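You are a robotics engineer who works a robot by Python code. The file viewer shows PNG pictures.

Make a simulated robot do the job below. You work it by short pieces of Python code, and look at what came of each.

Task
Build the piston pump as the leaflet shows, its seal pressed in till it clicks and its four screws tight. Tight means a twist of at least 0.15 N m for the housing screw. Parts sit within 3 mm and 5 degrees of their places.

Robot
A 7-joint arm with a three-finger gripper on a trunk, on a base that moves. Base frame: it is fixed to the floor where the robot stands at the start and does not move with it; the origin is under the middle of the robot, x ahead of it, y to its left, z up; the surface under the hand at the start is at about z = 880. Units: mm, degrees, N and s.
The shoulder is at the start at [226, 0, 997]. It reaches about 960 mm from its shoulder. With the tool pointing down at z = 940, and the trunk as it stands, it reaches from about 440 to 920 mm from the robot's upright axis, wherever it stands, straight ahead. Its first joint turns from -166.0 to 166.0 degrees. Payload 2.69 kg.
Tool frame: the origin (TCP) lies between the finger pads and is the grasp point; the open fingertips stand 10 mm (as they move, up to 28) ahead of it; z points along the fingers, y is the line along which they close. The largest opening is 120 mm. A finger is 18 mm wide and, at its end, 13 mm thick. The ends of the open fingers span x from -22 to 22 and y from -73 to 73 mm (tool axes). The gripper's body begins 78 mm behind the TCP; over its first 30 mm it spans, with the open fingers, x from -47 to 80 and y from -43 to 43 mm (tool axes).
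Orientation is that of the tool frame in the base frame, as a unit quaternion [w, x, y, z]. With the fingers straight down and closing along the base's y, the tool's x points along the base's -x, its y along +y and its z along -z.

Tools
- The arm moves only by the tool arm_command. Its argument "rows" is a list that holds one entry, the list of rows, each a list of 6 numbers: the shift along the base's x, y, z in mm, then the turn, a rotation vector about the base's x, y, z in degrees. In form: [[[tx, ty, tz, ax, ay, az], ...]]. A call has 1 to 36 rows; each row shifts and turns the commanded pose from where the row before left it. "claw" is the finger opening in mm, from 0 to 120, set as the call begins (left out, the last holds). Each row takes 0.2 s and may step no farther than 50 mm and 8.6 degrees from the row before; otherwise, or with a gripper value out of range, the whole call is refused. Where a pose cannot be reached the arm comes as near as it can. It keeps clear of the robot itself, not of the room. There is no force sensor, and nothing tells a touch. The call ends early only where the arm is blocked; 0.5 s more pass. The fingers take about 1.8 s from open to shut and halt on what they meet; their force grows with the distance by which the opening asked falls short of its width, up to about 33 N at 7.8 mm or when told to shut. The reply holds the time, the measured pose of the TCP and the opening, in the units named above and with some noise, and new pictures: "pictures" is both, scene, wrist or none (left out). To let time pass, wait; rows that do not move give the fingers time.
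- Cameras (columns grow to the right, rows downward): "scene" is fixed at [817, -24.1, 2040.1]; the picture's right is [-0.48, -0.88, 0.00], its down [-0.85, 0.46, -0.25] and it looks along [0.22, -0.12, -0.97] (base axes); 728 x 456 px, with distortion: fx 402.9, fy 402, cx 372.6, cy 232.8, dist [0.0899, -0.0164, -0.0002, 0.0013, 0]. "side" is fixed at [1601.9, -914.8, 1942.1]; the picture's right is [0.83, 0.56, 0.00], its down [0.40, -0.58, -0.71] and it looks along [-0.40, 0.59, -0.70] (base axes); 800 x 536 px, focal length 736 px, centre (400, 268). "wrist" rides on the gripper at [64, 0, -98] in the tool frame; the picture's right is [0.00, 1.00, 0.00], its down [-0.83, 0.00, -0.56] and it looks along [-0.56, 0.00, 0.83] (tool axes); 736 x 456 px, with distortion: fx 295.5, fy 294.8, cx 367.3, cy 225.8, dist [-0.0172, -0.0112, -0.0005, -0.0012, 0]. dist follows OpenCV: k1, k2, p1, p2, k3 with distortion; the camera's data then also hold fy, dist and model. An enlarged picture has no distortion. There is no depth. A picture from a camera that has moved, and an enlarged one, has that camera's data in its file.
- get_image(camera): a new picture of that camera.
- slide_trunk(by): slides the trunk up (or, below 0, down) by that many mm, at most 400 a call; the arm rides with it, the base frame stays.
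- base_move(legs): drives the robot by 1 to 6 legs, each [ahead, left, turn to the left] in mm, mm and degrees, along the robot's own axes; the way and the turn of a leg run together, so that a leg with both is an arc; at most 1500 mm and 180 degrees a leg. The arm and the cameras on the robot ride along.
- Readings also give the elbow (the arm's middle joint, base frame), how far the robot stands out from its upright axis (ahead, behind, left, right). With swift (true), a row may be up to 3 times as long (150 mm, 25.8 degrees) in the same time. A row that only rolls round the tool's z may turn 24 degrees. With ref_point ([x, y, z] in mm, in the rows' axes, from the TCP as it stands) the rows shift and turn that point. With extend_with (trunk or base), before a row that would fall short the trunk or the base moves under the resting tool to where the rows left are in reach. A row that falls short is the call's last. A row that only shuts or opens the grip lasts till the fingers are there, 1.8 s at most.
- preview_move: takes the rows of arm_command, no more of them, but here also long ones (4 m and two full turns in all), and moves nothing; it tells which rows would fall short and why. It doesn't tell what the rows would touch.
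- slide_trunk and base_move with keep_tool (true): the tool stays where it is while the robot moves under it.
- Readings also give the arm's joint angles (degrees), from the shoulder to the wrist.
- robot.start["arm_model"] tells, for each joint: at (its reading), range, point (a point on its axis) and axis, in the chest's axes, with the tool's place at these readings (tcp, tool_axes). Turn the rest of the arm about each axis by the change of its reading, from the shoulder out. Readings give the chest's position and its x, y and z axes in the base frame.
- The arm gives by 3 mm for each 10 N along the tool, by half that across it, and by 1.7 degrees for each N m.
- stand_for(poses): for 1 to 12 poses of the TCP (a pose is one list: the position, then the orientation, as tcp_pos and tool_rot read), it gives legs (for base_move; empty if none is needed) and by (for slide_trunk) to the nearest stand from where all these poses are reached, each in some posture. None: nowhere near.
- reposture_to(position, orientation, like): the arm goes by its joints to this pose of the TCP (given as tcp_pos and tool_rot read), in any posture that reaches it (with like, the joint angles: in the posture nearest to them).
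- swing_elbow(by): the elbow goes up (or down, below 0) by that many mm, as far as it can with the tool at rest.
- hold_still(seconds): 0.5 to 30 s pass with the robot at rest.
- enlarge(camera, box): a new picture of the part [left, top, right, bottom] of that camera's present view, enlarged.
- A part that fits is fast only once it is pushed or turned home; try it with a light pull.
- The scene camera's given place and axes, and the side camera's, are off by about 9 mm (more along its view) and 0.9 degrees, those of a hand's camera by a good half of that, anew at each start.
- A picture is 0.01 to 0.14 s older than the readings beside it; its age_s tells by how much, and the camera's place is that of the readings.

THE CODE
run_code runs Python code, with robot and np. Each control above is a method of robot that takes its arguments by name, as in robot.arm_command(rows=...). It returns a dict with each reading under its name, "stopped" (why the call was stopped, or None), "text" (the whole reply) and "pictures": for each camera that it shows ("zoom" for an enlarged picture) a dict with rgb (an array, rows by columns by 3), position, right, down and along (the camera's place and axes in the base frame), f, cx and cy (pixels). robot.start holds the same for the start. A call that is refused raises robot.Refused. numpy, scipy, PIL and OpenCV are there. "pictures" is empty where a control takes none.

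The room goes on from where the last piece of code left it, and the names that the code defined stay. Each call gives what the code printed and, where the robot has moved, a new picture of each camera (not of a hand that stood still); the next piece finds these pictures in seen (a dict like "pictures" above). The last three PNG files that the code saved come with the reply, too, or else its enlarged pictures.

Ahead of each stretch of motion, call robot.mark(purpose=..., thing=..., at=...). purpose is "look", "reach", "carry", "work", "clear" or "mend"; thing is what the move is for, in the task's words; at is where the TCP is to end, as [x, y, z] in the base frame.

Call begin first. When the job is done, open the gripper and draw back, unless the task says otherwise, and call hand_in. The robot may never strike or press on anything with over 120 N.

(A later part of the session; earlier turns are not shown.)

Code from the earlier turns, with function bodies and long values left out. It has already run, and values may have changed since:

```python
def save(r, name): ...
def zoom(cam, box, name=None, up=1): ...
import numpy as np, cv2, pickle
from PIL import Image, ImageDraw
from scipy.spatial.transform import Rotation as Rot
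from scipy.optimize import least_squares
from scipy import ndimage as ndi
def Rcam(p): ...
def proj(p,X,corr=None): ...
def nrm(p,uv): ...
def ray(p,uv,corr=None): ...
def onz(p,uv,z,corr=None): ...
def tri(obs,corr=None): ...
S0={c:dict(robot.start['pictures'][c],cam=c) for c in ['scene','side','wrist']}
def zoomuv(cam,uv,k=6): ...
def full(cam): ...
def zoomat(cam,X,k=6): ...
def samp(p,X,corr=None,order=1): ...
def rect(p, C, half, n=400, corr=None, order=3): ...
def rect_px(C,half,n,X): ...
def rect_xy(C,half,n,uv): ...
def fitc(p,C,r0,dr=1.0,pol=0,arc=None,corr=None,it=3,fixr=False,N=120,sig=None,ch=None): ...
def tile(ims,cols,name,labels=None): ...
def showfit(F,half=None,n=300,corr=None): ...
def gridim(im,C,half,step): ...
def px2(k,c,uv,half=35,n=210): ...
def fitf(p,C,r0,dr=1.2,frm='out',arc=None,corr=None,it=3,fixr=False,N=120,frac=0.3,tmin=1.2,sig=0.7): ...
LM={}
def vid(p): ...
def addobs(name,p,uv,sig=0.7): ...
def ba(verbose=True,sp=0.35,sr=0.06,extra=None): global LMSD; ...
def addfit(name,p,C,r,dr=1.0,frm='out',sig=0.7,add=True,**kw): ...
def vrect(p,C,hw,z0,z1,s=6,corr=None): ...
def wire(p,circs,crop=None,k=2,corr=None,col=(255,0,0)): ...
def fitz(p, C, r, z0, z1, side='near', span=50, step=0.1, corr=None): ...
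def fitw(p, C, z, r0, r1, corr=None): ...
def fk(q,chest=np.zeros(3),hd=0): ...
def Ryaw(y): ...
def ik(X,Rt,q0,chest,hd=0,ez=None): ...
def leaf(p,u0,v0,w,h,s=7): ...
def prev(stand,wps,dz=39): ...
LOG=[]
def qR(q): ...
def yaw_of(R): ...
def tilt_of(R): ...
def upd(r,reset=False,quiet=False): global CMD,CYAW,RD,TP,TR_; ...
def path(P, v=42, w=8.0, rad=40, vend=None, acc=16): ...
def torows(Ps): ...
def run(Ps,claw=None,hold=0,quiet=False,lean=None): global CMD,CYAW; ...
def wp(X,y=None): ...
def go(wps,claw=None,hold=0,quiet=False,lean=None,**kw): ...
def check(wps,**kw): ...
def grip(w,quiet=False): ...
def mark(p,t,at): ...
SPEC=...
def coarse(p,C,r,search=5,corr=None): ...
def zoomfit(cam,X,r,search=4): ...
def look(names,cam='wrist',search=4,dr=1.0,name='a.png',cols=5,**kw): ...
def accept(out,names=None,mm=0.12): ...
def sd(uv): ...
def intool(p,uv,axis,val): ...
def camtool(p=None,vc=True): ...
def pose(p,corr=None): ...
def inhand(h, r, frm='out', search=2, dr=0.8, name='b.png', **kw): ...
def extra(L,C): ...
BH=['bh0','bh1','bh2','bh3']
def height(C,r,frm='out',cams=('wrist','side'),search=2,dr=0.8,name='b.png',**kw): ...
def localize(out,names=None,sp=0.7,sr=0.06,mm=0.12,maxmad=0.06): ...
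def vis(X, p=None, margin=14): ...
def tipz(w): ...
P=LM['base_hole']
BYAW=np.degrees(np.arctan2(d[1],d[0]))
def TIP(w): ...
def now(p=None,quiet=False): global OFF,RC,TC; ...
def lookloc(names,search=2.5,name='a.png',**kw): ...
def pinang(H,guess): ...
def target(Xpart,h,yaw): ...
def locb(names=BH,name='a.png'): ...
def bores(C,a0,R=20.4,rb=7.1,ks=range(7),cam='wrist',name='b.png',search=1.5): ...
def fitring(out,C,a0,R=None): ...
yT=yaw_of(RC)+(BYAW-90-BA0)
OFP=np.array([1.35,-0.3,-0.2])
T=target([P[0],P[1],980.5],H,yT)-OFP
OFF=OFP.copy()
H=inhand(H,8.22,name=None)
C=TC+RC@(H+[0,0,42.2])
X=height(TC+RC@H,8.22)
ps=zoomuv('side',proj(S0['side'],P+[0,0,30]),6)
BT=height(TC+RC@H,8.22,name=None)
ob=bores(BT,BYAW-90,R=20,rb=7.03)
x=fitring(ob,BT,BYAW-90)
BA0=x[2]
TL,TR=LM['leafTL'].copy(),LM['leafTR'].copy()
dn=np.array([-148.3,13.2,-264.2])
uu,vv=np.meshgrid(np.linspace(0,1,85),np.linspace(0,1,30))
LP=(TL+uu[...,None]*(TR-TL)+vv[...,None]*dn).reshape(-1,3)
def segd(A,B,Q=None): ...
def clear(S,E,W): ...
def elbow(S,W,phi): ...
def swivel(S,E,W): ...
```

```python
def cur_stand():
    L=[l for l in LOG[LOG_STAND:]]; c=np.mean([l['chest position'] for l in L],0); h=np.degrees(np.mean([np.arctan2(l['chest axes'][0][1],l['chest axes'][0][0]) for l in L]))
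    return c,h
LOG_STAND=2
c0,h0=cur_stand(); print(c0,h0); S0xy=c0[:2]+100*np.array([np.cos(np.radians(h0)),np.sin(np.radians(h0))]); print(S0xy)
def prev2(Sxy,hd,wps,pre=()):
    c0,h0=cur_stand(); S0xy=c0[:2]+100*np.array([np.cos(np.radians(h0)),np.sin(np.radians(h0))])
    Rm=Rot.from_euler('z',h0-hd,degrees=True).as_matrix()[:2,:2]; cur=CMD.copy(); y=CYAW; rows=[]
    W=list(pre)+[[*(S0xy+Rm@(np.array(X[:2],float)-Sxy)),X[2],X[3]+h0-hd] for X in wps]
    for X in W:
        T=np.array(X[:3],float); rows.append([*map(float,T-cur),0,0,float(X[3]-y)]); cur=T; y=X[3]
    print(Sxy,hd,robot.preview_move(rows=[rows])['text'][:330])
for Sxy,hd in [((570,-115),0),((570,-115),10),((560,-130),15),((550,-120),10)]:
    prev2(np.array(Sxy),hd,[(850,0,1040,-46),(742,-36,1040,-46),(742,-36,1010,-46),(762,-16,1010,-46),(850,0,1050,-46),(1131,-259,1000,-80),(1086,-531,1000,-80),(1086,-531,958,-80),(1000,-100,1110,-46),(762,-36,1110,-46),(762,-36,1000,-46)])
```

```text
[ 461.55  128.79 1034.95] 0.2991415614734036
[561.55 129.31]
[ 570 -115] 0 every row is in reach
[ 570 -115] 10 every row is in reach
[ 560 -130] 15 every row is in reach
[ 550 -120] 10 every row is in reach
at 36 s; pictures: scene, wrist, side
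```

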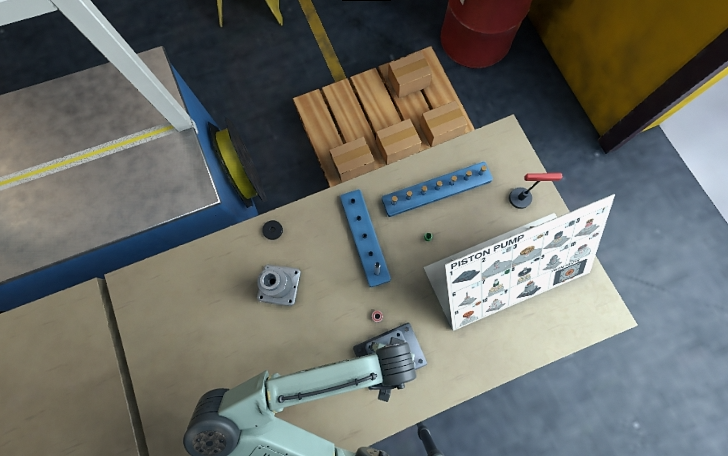

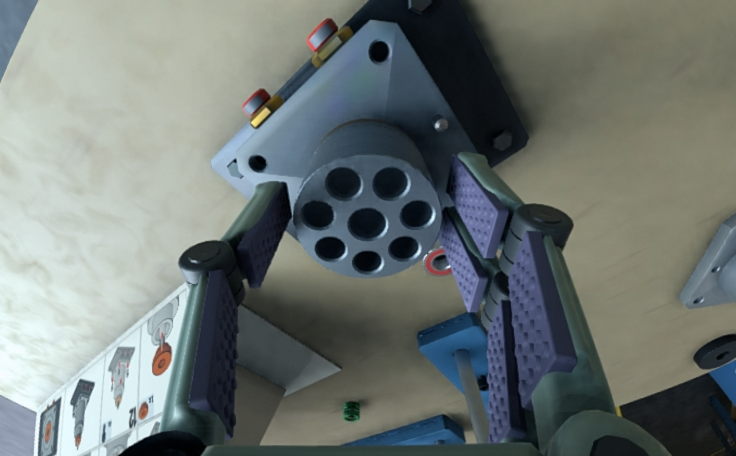

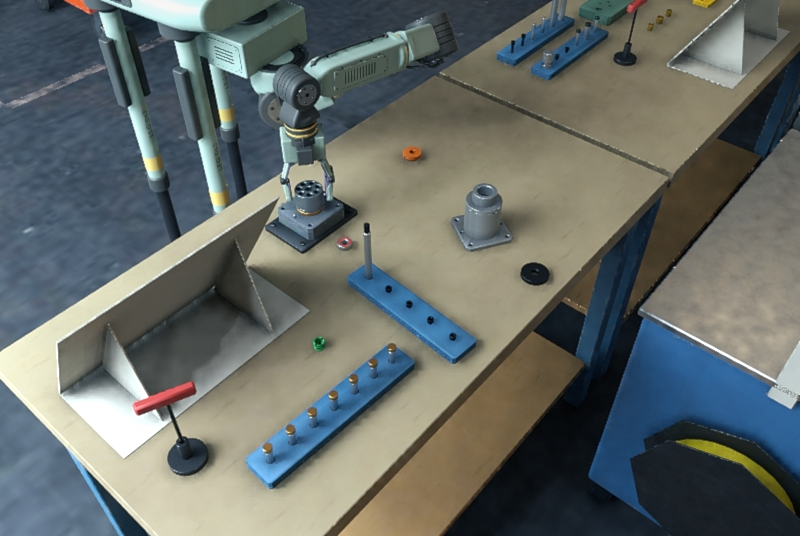

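```python
for k in range(7):
    a=np.radians(BA0+k*360/7); LM['bore%d'%k]=np.array([x[0]+20*np.cos(a),x[1]+20*np.sin(a),972.1]); SPEC['bore%d'%k]=(7.03,'out')
LM['boreC']=np.array([x[0],x[1],972.1]); SPEC['boreC']=(8.22,'out')
OFA=OFF.copy()
Q=LM['pist0']; print(Q)
mark('reach','piston',[Q[0],Q[1],958])
go([wp([CMD[0],CMD[1],1045]),wp([950,-5,1045]),wp([Q[0]-3,Q[1]+251,1030],-46)],rad=[35,60])
c0,h0=cur_stand(); a=np.radians(h0); d=np.array([0.5,-251]); leg=[float(d[0]*np.cos(a)+d[1]*np.sin(a)),float(-d[0]*np.sin(a)+d[1]*np.cos(a)),0.]
r=robot.base_move(legs=[leg]); upd(r,reset=True); LOG_STAND=len(LOG)-1; print(r['robot x, y, heading']); OFF=np.zeros(3); now()
o=lookloc(['pist0','pist1','pist2','pist3','screw0','screw1','screw2','screw3'],search=3,dr=0.7)
```

```text
[1131.92 -259.66  940.16]
t 38.9 tcp [1129.1   -7.3 1030.2] yaw -45.69 tilt [0. 0.] | err [0.18 1.36 0.2 ] 0.31 | grip 70.1 elbow [886.6, 234.3, 1158.1] q [-23.5, 108.5, 78.8, 70.5, -104.4, -106.3, -4.8] chest [462.2, 129.5, 1037.0] 
t 41.5 tcp [1130.6 -255.5 1030.4] yaw -45.54 tilt [0.15 0.06] | err [0. 0. 0.] 0.00 | grip 70.1 elbow [887.7, -13.2, 1156.3] q [-23.7, 108.6, 78.8, 70.7, -104.3, -106.2, -4.9] chest [461.6, -120.7, 1035.9] 
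[334.6, -122.0, 0.3]
pist0 d [-2.18 -0.03] r 7.27 mad 0.01
pist1 d [-2.19 -0.03] r 7.31 mad 0.03
pist2 d [1.74 2.52] r 6.83 mad 0.11
pist3 d [ 2.72 -2.5 ] r 6.74 mad 0.09
screw2 d [-2.04 -0.32] r 3.77 mad 0.01
screw3 d [-2.18 -0.31] r 3.77 mad 0.01
loc ['pist0', 'pist1', 'screw2', 'screw3'] shift [1.93 0.15 0.35] rot [-0.02  0.04 -0.02] sd [0.23 0.21 0.18] res [0.06 0.05 0.04 0.02]
TC [1132.83 -255.37 1030.88] yaw -45.49 tilt [0.14 0.12] OFF [2.23 0.13 0.48]
at 42 s; pictures: scene, wrist, side, a.png
```

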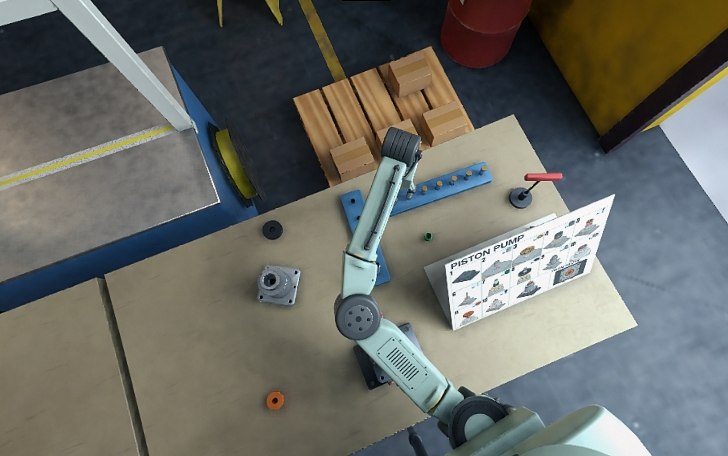

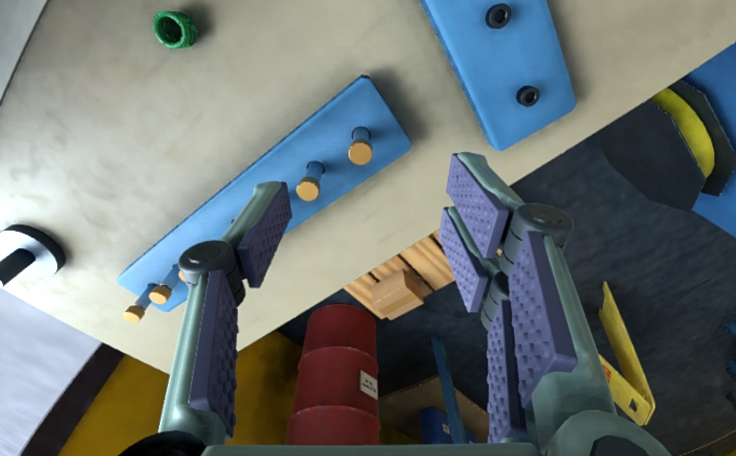

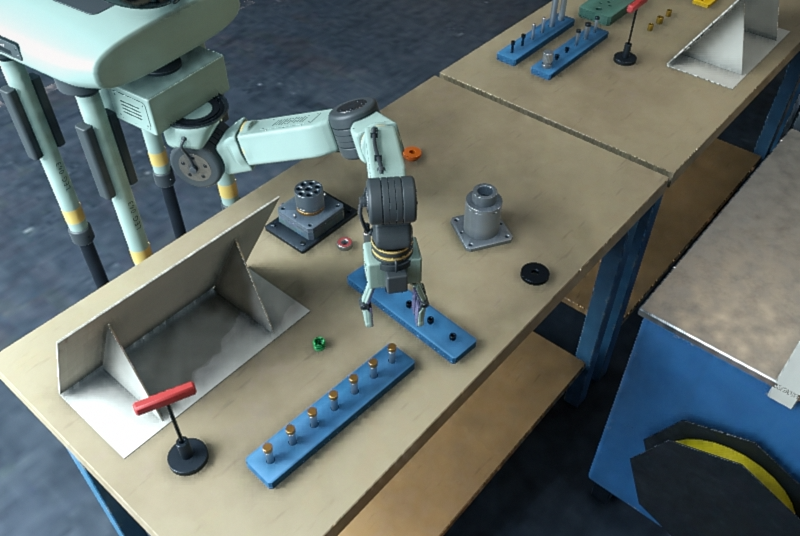

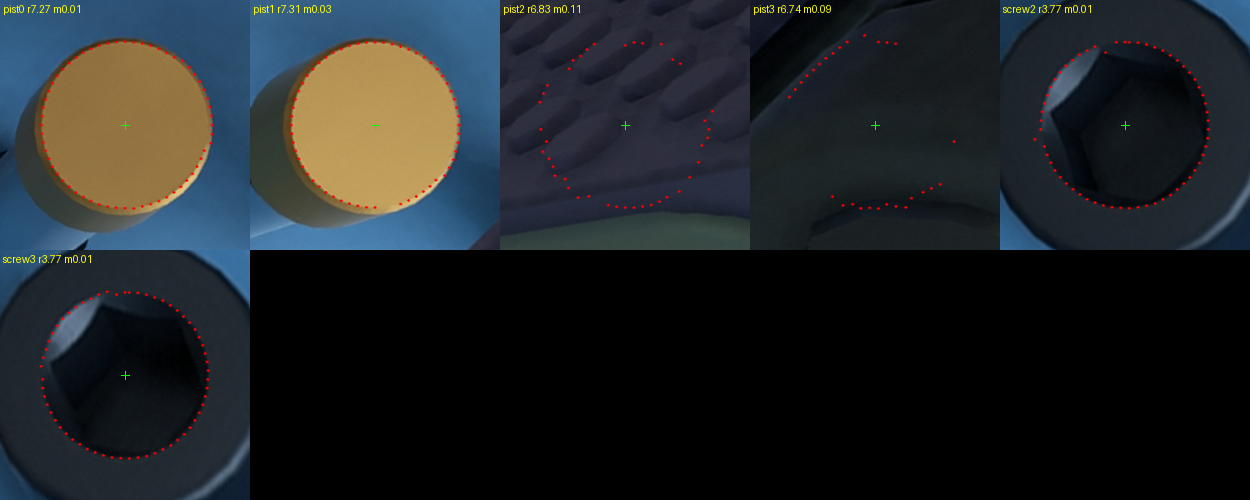

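```python
for i in range(4): SPEC['screw%d'%i]=(3.77,'out')
for i in range(7): SPEC['pist%d'%i]=(7.28,'in')
T=np.array([Q[0],Q[1],957.6])
go([wp([T[0]-OFF[0],T[1]-OFF[1],990]),wp(T-OFF)],claw=30,v=20,rad=15); now()
o=lookloc(['pist0','pist1','pist2','screw2','screw3'],search=2.5,dr=0.6)
print('piston in tool',RC.T@(Q-TC))
```

```text
t 43.6 tcp [1129.7 -258.4  957.5] yaw -45.54 tilt [0.15 0.06] | err [0.01 1.39 0.38] 0.00 | grip 30.1 elbow [892.0, 0.8, 1122.2] q [-25.7, 102.8, 82.1, 77.7, -100.9, -100.3, -7.8] chest [461.7, -121.2, 1036.4] 
pist0 d [-0.68 -0.28] r 7.41 mad 0.03
pist1 d [ 2.3  -2.25] r 6.96 mad 0.16
pist2 d [-0.99 -1.04] r 7.35 mad 0.01
screw3 d [-0.08  0.64] r 3.79 mad 0.01
loc ['pist0', 'pist2', 'screw3'] shift [ 1.11 -0.17 -1.1 ] rot [-0.01  0.   -0.06] sd [0.16 0.16 0.13] res [0.02 0.05 0.04]
TC [1132.55 -259.43  956.33] yaw -45.54 tilt [0.13 0.15] OFF [ 2.86  0.36 -0.79]
piston in tool [ 0.27 -0.67 16.17]
at 44 s; pictures: scene, wrist, side, a.png
```

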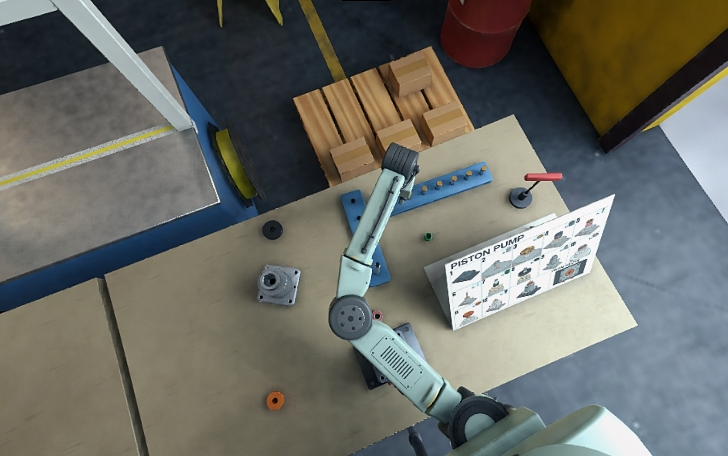

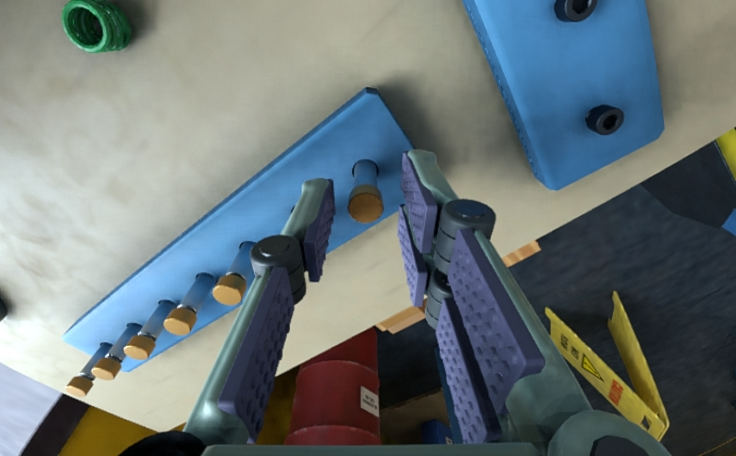

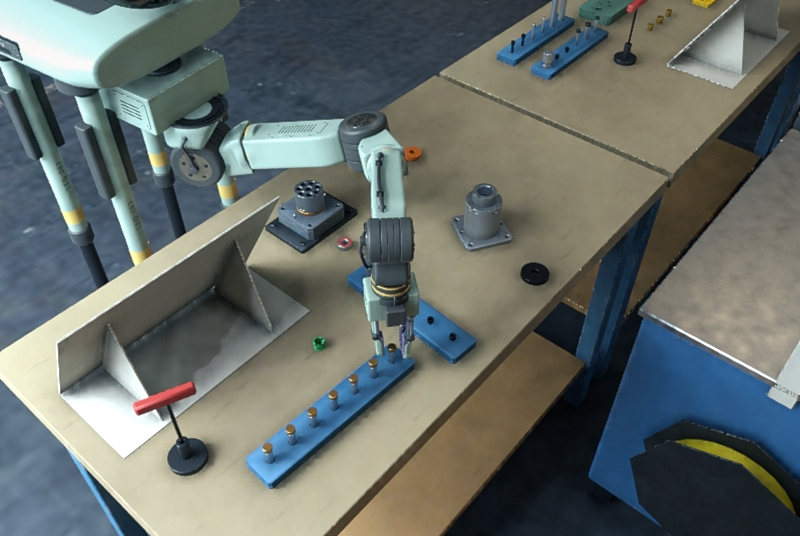

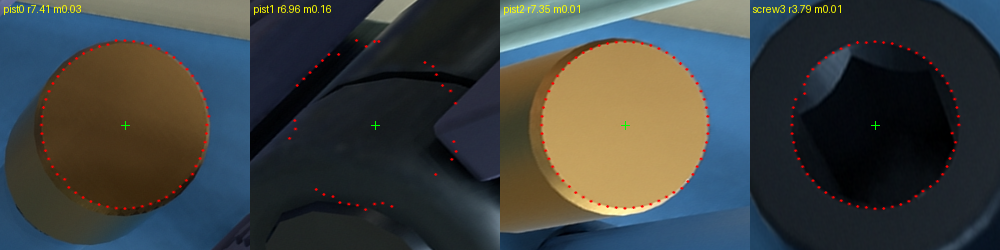

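```python
def centre_grip(Q,w,hc=(0.2,0.3),dz=0,hold=2,quiet=False):
    d=RC@np.r_[(RC.T@(Q-TC))[:2]-hc,0]; d[2]=dz
    run(np.array([wp(CMD+d)]),claw=w,hold=hold,quiet=quiet); now()
centre_grip(Q,10,dz=0.5)
o=lookloc(['pist2','pist3','screw2','screw3'],search=2,dr=0.6)
H=inhand(RC.T@(Q-TC),7.28,'in',dr=0.5)
pw=zoomuv('wrist',(368,195),4); Image.fromarray(pw['rgb']).save('c.png')
```

```text
t 44.2 tcp [1130.4 -260.   958.7] yaw -45.54 tilt [0.15 0.06] | err [1.45 0.42 1.08] 0.00 | grip 14.4 elbow [890.1, 0.1, 1121.2] q [-25.7, 102.9, 82.0, 77.7, -100.9, -100.4, -7.9] chest [461.7, -121.2, 1036.4] 
pist2 d [-0.73 -0.36] r 7.33 mad 0.02
pist3 d [-0.75 -0.7 ] r 7.34 mad 0.02
screw3 d [-0.6  -0.01] r 3.75 mad 0.02
loc ['pist2', 'pist3', 'screw3'] shift [ 0.75  0.01 -0.27] rot [0.01 0.03 0.  ] sd [0.23 0.18 0.1 ] res [0.05 0.06 0.  ]
TC [1132.11 -260.08  957.25] yaw -45.58 tilt [ 0.14 -0.  ] OFF [ 3.16  0.34 -0.37]
in hand [ 0.61  0.71 17.09] r 7.35 mad 0.04 by size [ 1.21  0.7  16.07]
at 44 s; pictures: scene, wrist, side, a.png, b.png, c.png
```

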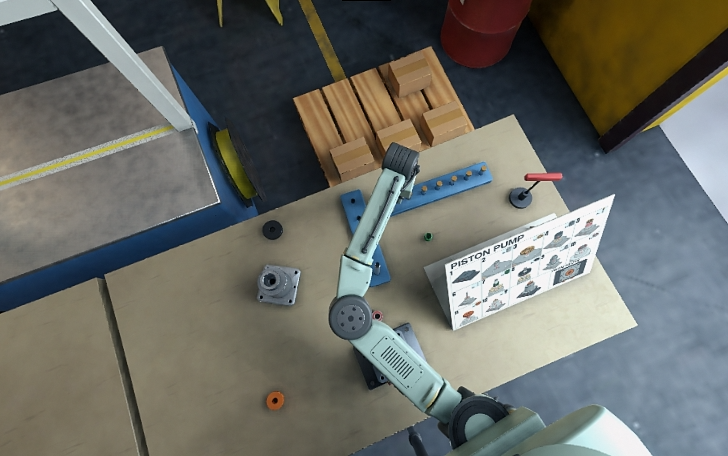

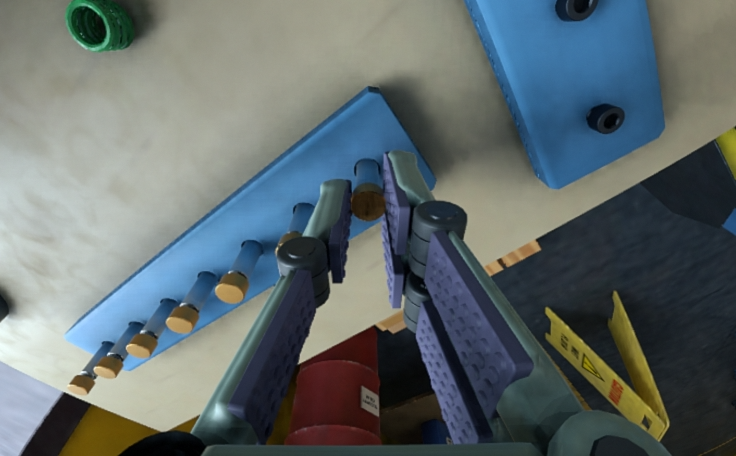

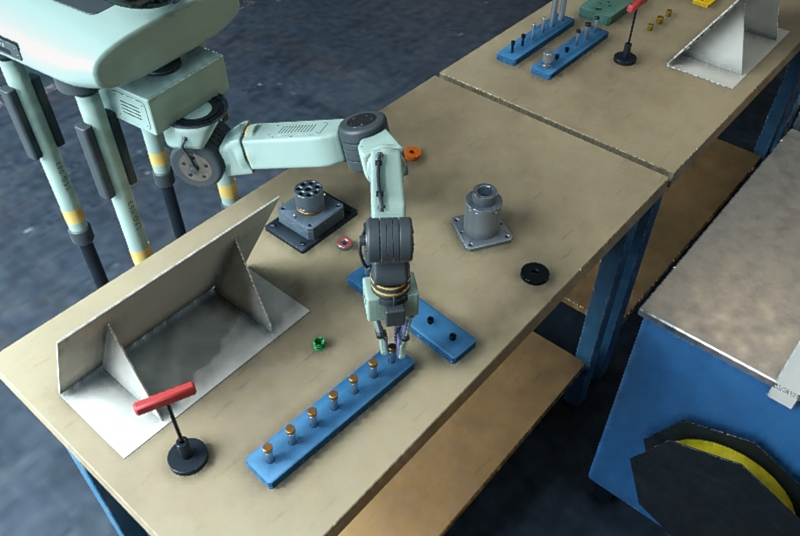

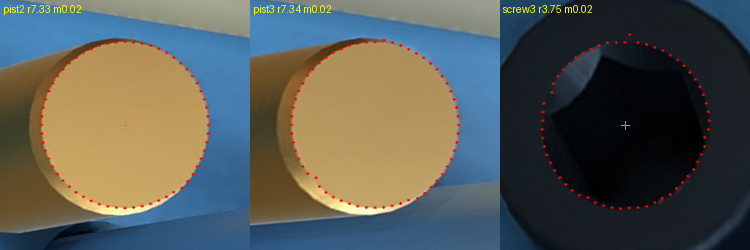

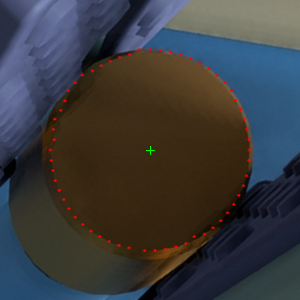

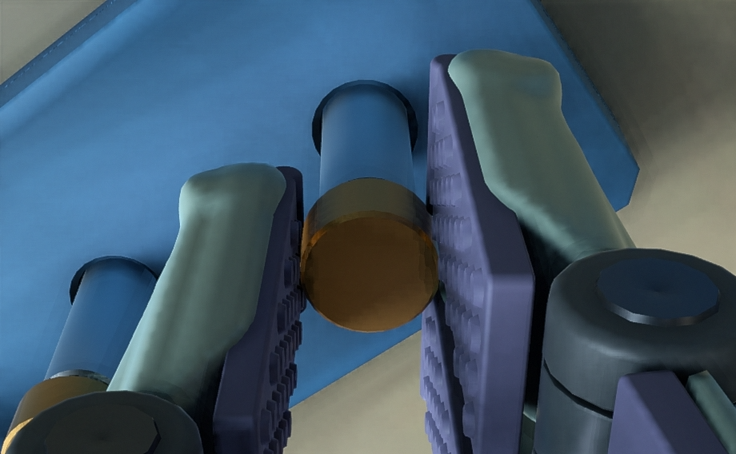

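```python
H=np.array([0.6,0.7,17.1]); YP=CYAW
def to_bore(k,z,ofp):
    T=target([*LM['bore%d'%k][:2],0],[H[0],H[1],0],YP)-ofp; T[2]=z
    mark('carry','piston',[T[0],T[1],1020])
    w=[wp([CMD[0],CMD[1],1075],YP),wp([1085,-70,1080],YP),wp([930,-15,1080],YP),wp([T[0],T[1],1080],YP),wp(T,YP)]
    return w
OFB=np.array([2.6,0.3,0.])
w=to_bore(1,1055,OFB); check(w,rad=[60,90,70,20])
go(w,rad=[60,90,70,20]); OFF=OFB.copy(); now()
o=locb(BH+['bore4','bore5','bore3','bore6'])
H=inhand(H,7.28,'in',dr=0.5,name=None)
pw=zoomuv('wrist',(368,180),4); ps=zoomuv('side',proj(S0['side'],TC+RC@[0,0,55]),6)
tile([pw['rgb'],ps['rgb']],2,'c.png')
```

```text
18 rows: every row is in reach
t 48.2 tcp [ 776.3  -50.  1053.9] yaw -45.54 tilt [0.15 0.06] | err [ 2.73  0.56 -1.1 ] 0.00 | grip 14.4 elbow [565.2, 216.6, 1165.0] q [-93.0, 106.8, 44.0, 135.5, -136.0, -106.1, -10.5] chest [462.0, -121.0, 1037.2] 
bh0 d [-1.13  0.5 ] r 5.17 mad 0.01
bh1 d [-0.98  0.37] r 5.37 mad 0.07
bh2 d [-1.47  0.2 ] r 5.19 mad 0.01
bore4 d [-1.32  0.44] r 7.08 mad 0.01
bore5 d [-1.36  0.38] r 7.09 mad 0.01
bore3 d [-1.19  0.38] r 7.09 mad 0.01
bore6 d [-1.38  0.3 ] r 7.08 mad 0.01
loc ['bh0', 'bh1', 'bh2', 'bore4', 'bore5', 'bore3', 'bore6'] shift [ 1.42 -0.58 -0.92] rot [ 0.02  0.03 -0.01] sd [0.14 0.16 0.15] res [0.04 0.09 0.04 0.02 0.02 0.03 0.04]
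TC [ 777.79  -50.46 1053.65] yaw -45.51 tilt [0.06 0.05] OFF [ 4.22  0.1  -1.35]
in hand [ 0.67  0.66 17.1 ] r 7.28 mad 0.01 by size [ 0.65  0.66 17.13]
at 48 s; pictures: scene, wrist, side, a.png, c.png
```

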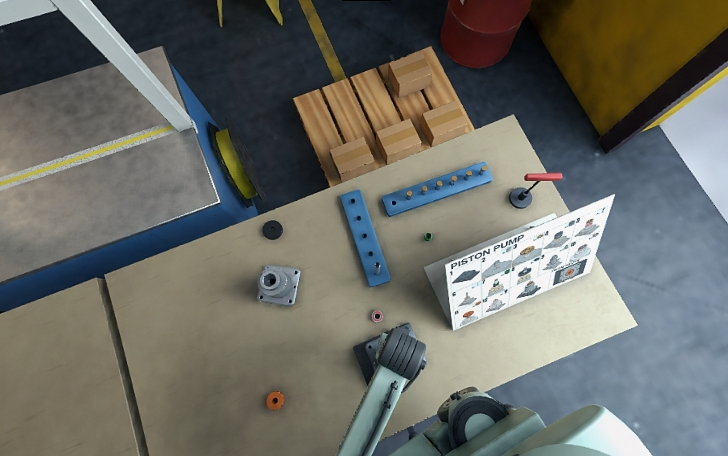

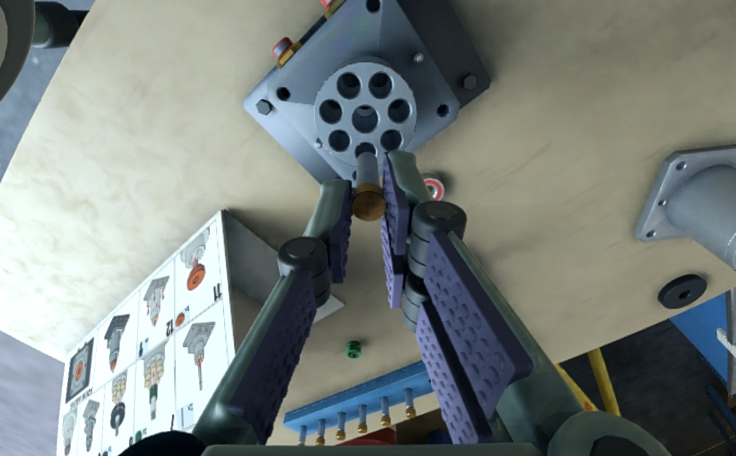

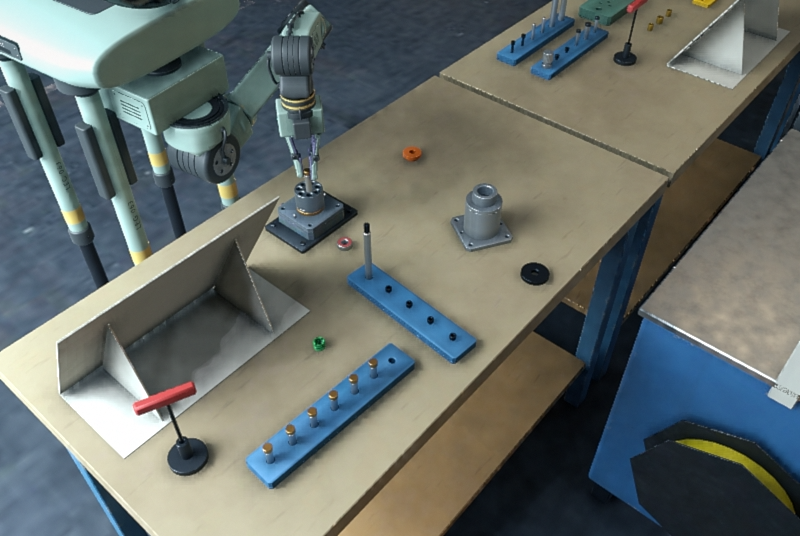

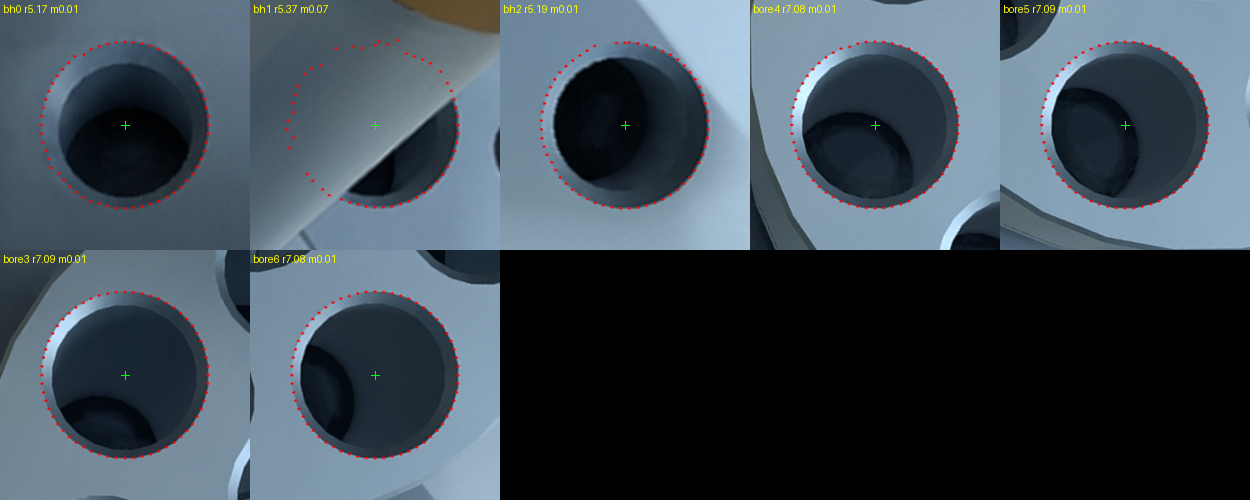

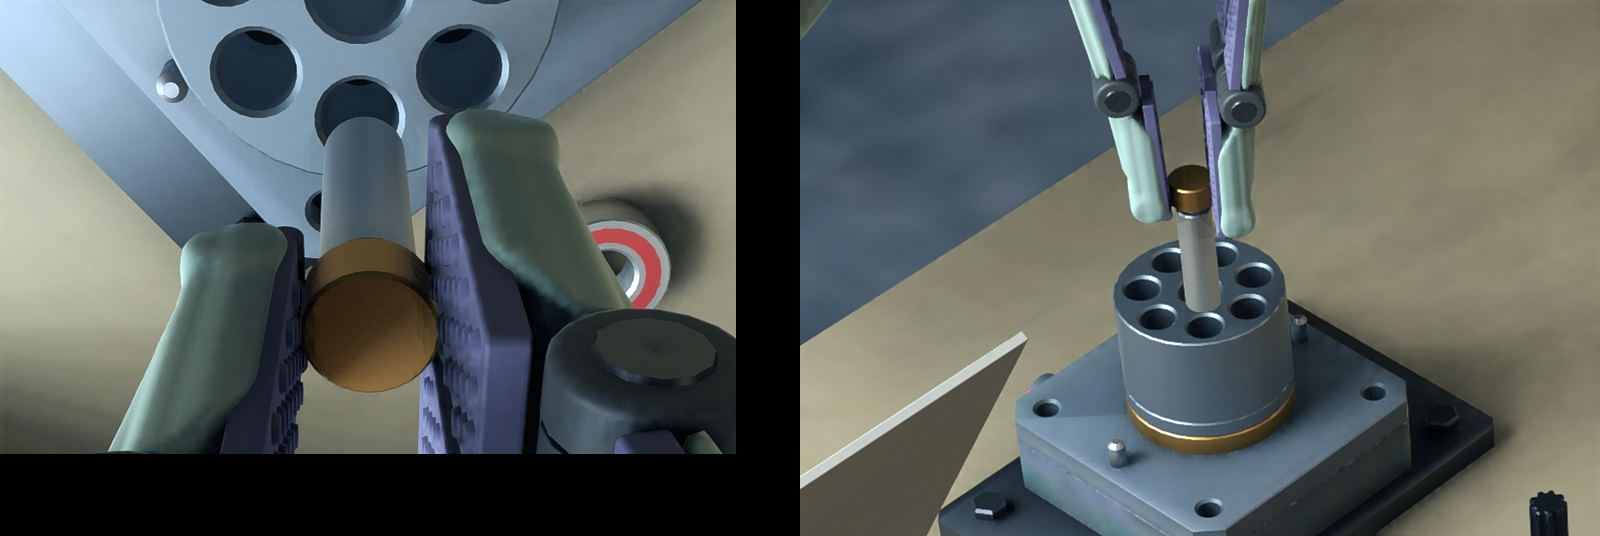

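```python
lib11=r'''
def edge_search(p,uv,nv,rng,sig=1.0):
    t=np.arange(-rng-3,rng+3.01,0.25); Pp=uv[:,None,:]+t[None,:,None]*nv[:,None,:]-0.5
    tv=np.stack([-nv[:,1],nv[:,0]],-1); im=p['rgb'].astype(np.float32); I=0
    for s in (-1,0,1):
        Pq=Pp+s*tv[:,None,:]
        I=I+np.stack([ndi.map_coordinates(im[...,c],[Pq[...,1],Pq[...,0]],order=1,mode='nearest') for c in range(3)],-1)/3
    g=np.linalg.norm(ndi.gaussian_filter1d(I,sig*4,axis=1,order=1),axis=-1)*4
    g2=np.where(abs(t)<=rng,g,0); j=g2.argmax(1); w=g2.max(1)
    return uv+t[j][:,None]*nv,w*(abs(t[j])<rng-0.2)
def rodpts(p,top,bot,r,s0,s1,span=70,nl=14,na=24):
    o,_=pose(p); ax=(top-bot)/np.linalg.norm(top-bot); e=o-bot; e-=ax*(e@ax); D=np.linalg.norm(e); e/=D; l=np.cross(ax,e)
    a0=np.arccos(r/D); Pn=[]
    for sg in(-1,1):
        n=e*np.cos(a0)+sg*l*np.sin(a0)
        for s in np.linspace(s0,s1,nl): Pn.append((bot+ax*s+r*n,ax,n))
    for a in np.radians(np.linspace(-span,span,na)):
        n=e*np.cos(a)+l*np.sin(a); Pn.append((bot+r*n,-e*np.sin(a)+l*np.cos(a),n-ax))
    X=np.array([q[0] for q in Pn]); Tt=np.array([q[1] for q in Pn]); uv=proj(p,X); tv=proj(p,X+0.1*Tt)-uv
    tv/=np.linalg.norm(tv,axis=1,keepdims=True)
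    return uv,np.stack([tv[:,1],-tv[:,0]],-1)
def rodfit(ps,top,bot,r,s0=2,s1=25,rngs=(1.2,0.7,0.4,0.3),fixr=False,fixL=None,name='c.png',span=70,arcw=1.0):
    x=np.r_[bot,r]; L0=np.linalg.norm(top-bot)
    for rng in rngs:
        data=[]
        for p in ps:
            o,R=pose(p); k=p['f']/((x[:3]-o)@R[:,2]); uv,nv=rodpts(p,top,x[:3],x[3],s0,s1,span)
            q,w=edge_search(p,uv,nv,max(rng*k,1.5)); w=np.clip(w/4,0,1); w[28:]*=arcw; data.append((p,q,nv,w,k))
        def f(x):
            rr=[((rodpts(p,top,x[:3],x[3],s0,s1,span)[0]-q)*nv).sum(1)*w/k for p,q,nv,w,k in data]
            if fixr: rr.append([(x[3]-r)*30])
            if fixL: rr.append([(np.linalg.norm(top-x[:3])-fixL)*1.0])
            return np.concatenate(rr)
        s=least_squares(f,x,loss='soft_l1',f_scale=0.1); s=least_squares(f,s.x,loss='cauchy',f_scale=0.1); x=s.x
    ims=[]
    for p,q,nv,w,k in data:
        uv=rodpts(p,top,x[:3],x[3],s0,s1,span)[0]; c=uv.mean(0); hw=max(np.ptp(uv,axis=0))*0.5+3*k; sc=200/hw
        M=np.array([[sc,0,200-sc*(c[0]-.5)],[0,sc,200-sc*(c[1]-.5)]]); im=cv2.warpAffine(p['rgb'],M,(400,400),flags=cv2.INTER_CUBIC)
        for u in (uv-c)*sc+200: cv2.circle(im,(int(u[0]*16),int(u[1]*16)),16,(255,0,0),-1,cv2.LINE_AA,4)
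        ims.append(im)
    if name: tile(ims,len(ims),name)
    print('rod end',x[:3],'r %.2f L %.2f'%(x[3],np.linalg.norm(top-x[:3])),'in tool',RC.T@(x[:3]-TC),'mad %.3f'%np.median(abs(s.fun)))
    return x
'''
open('lib11.py','w').write(lib11); exec(lib11)
top=TC+RC@H
for L in (50,52,54):
    x=rodfit([pw,ps],top,TC+RC@(H+[0,0,L]),5.8,rngs=(1.5,1,0.7,0.4,0.3))
print(LM['bore1'])
```

```text
rod end [777.53 -49.93 983.63] r 6.01 L 52.93 in tool [ 0.57  0.1  70.02] mad 0.037
rod end [777.53 -49.93 983.62] r 6.01 L 52.93 in tool [ 0.57  0.09 70.03] mad 0.052
rod end [777.66 -50.04 983.2 ] r 6.02 L 53.35 in tool [ 0.4   0.11 70.45] mad 0.031
[776.25 -49.34 972.1 ]
at 48 s; pictures: c.png
```

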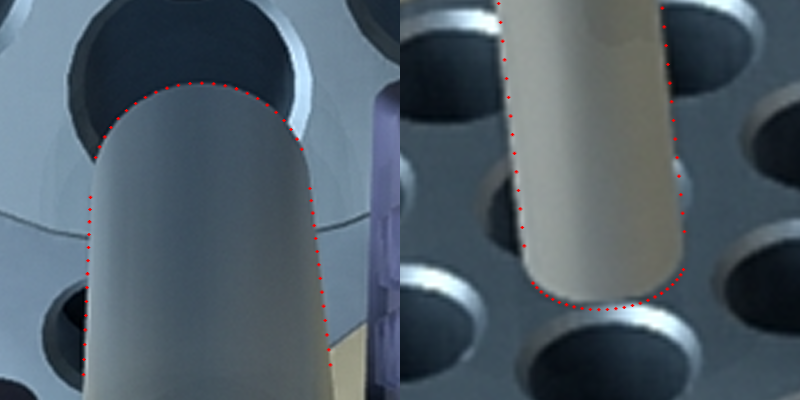

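```python
x=rodfit([pw,ps],top,TC+RC@(H+[0,0,52.5]),6.0,name=None); HB=RC.T@(x[:3]-TC)
def insert(k,bot,ztop,bias=(-0.2,0)):
    e=LM['bore%d'%k][:2]-bot[:2]+bias; dz=ztop-(TC+RC@H)[2]; gap=bot[2]-1-972.1
    print('shift',e,'gap',gap)
    go([wp([CMD[0]+e[0],CMD[1]+e[1],CMD[2]-max(gap-2,0.5)]),wp([CMD[0]+e[0],CMD[1]+e[1],CMD[2]+dz])],v=6,rad=1.5); now()
insert(1,x[:3],996.5)
o=locb(['bh0','bh2','bh3','bore4','bore5','bore3','bore6'],name=None)
H2=inhand(H,7.28,'in',dr=0.5,name=None); print('top',TC+RC@H2, 'bore',LM['bore1'])
```

```text
rod end [777.53 -49.94 983.62] r 6.01 L 52.93 in tool [ 0.57  0.09 70.02] mad 0.063
shift [-1.48  0.6 ] gap 10.524634650524376
t 50.1 tcp [ 774.2  -49.5 1015.2] yaw -45.54 tilt [0.26 0.02] | err [2.11 0.46 0.25] -0.00 | grip 14.4 elbow [563.8, 224.2, 1143.7] q [-93.6, 103.2, 47.8, 140.7, -131.8, -103.6, -11.4] chest [462.0, -121.1, 1037.2] 
bh0 d [0.03 0.48] r 5.15 mad 0.01
bh2 d [0.23 0.85] r 5.15 mad 0.01
bore4 d [-0.16  0.62] r 7.03 mad 0.01
bore5 d [-0.19  0.77] r 7.02 mad 0.01
bore3 d [-0.26  0.53] r 7.02 mad 0.01
bore6 d [-0.33  0.85] r 7.01 mad 0.01
loc ['bh0', 'bh2', 'bore4', 'bore5', 'bore3', 'bore6'] shift [ 0.45 -0.61  0.76] rot [ 0.13 -0.07 -0.11] sd [0.14 0.18 0.18] res [0.11 0.12 0.01 0.1  0.08 0.18]
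TC [ 775.73  -50.19 1014.77] yaw -45.52 tilt [0.12 0.06] OFF [ 3.65 -0.23 -0.18]
in hand [ 0.71  0.65 17.1 ] r 7.28 mad 0.01 by size [ 0.73  0.65 17.06]
top [775.74 -49.21 997.67] bore [776.25 -49.34 972.1 ]
at 50 s; pictures: scene, wrist, side, 455_zoom.png, 457_zoom.png, 459_zoom.png
```

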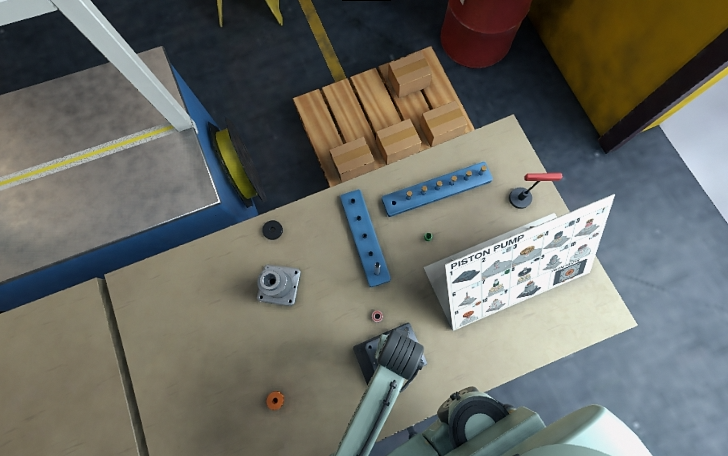

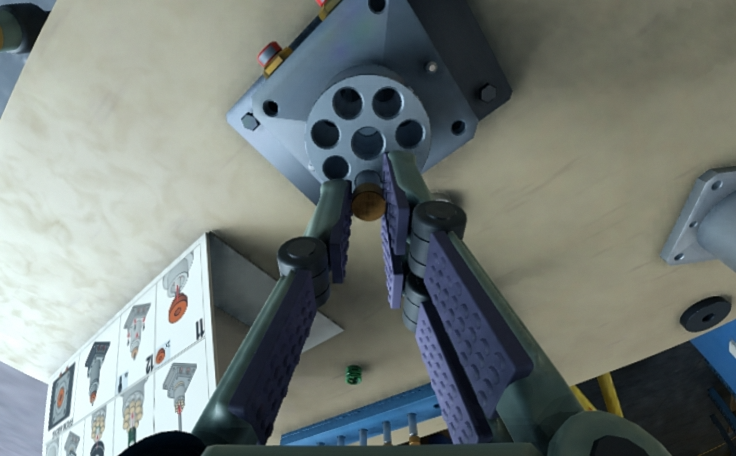

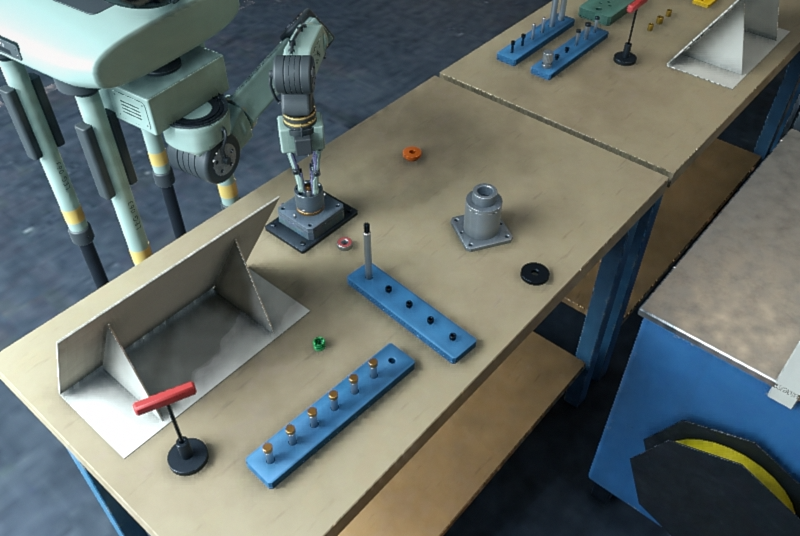

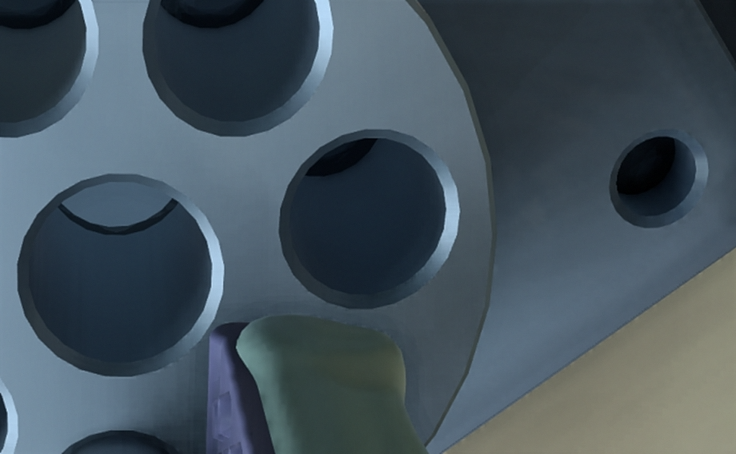

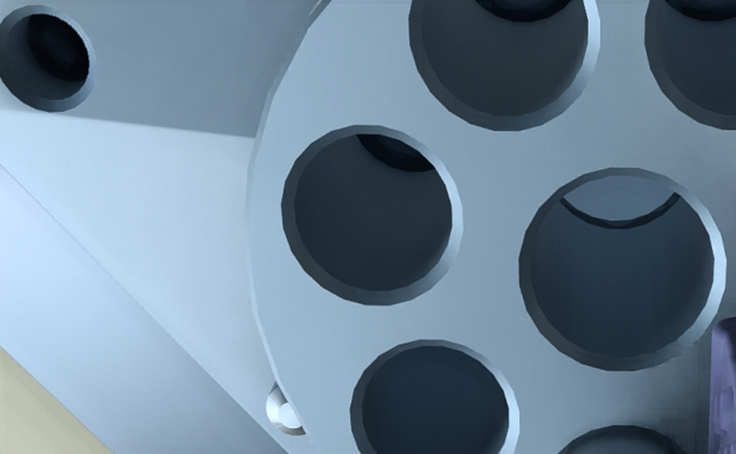

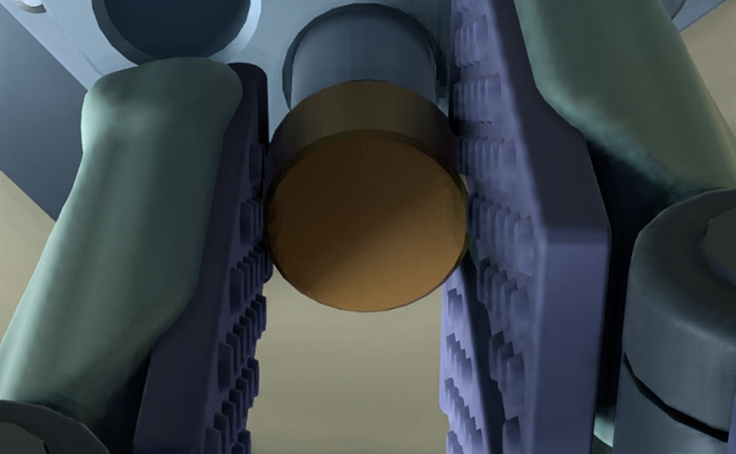

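```python
mark('clear','piston',CMD+[0,0,40])
grip(30,quiet=True); now(); o=locb(['bh0','bh2','bh3'],name=None)
def update_ring(ks,name=None):
    global BA0
    C=LM['boreC']; ob=bores(C,BA0,R=20,rb=7.03,ks=ks,name=name)
    if len(ob)>=2:
        x=fitring(ob,C,BA0,R=20.0); BA0=x[2]
        for k in range(7):
            a=np.radians(BA0+k*360/7); LM['bore%d'%k]=np.array([x[0]+20*np.cos(a),x[1]+20*np.sin(a),972.1])
        LM['boreC']=np.array([x[0],x[1],972.1])
update_ring([3,4,5,6])
ps=zoomuv('side',proj(S0['side'],LM['bore1']+[0,0,15]),6); Image.fromarray(ps['rgb']).save('c.png')
X=height(np.array([*LM['bore1'][:2],990.]),7.28,'in',search=4,dr=0.5); print(X-LM['bore1'])
```

```text
bh0 d [0.02 0.27] r 5.17 mad 0.01
bh2 d [-0.14  0.35] r 5.17 mad 0.01
loc ['bh0', 'bh2'] shift [ 0.09 -0.3  -0.12] rot [-0.    0.01 -0.05] sd [0.22 0.2  0.17] res [0.03 0.03]
TC [ 775.32  -50.14 1014.7 ] yaw -45.53 tilt [0.26 0.06] OFF [ 3.24 -0.19 -0.25]
ring [761.69 -35.21 -96.7   20.4 ] res 0.006731554318275101 r 7.040929544486039 [3, 4, 5, 6]
centre [775.77 -49.65 990.07] miss [0.05 0.05] r [np.float64(7.27), np.float64(7.19)] mad [0.01, 0.05]
[ 0.   -0.24 17.97]
at 51 s; pictures: scene, wrist, side, c.png, b.png
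```

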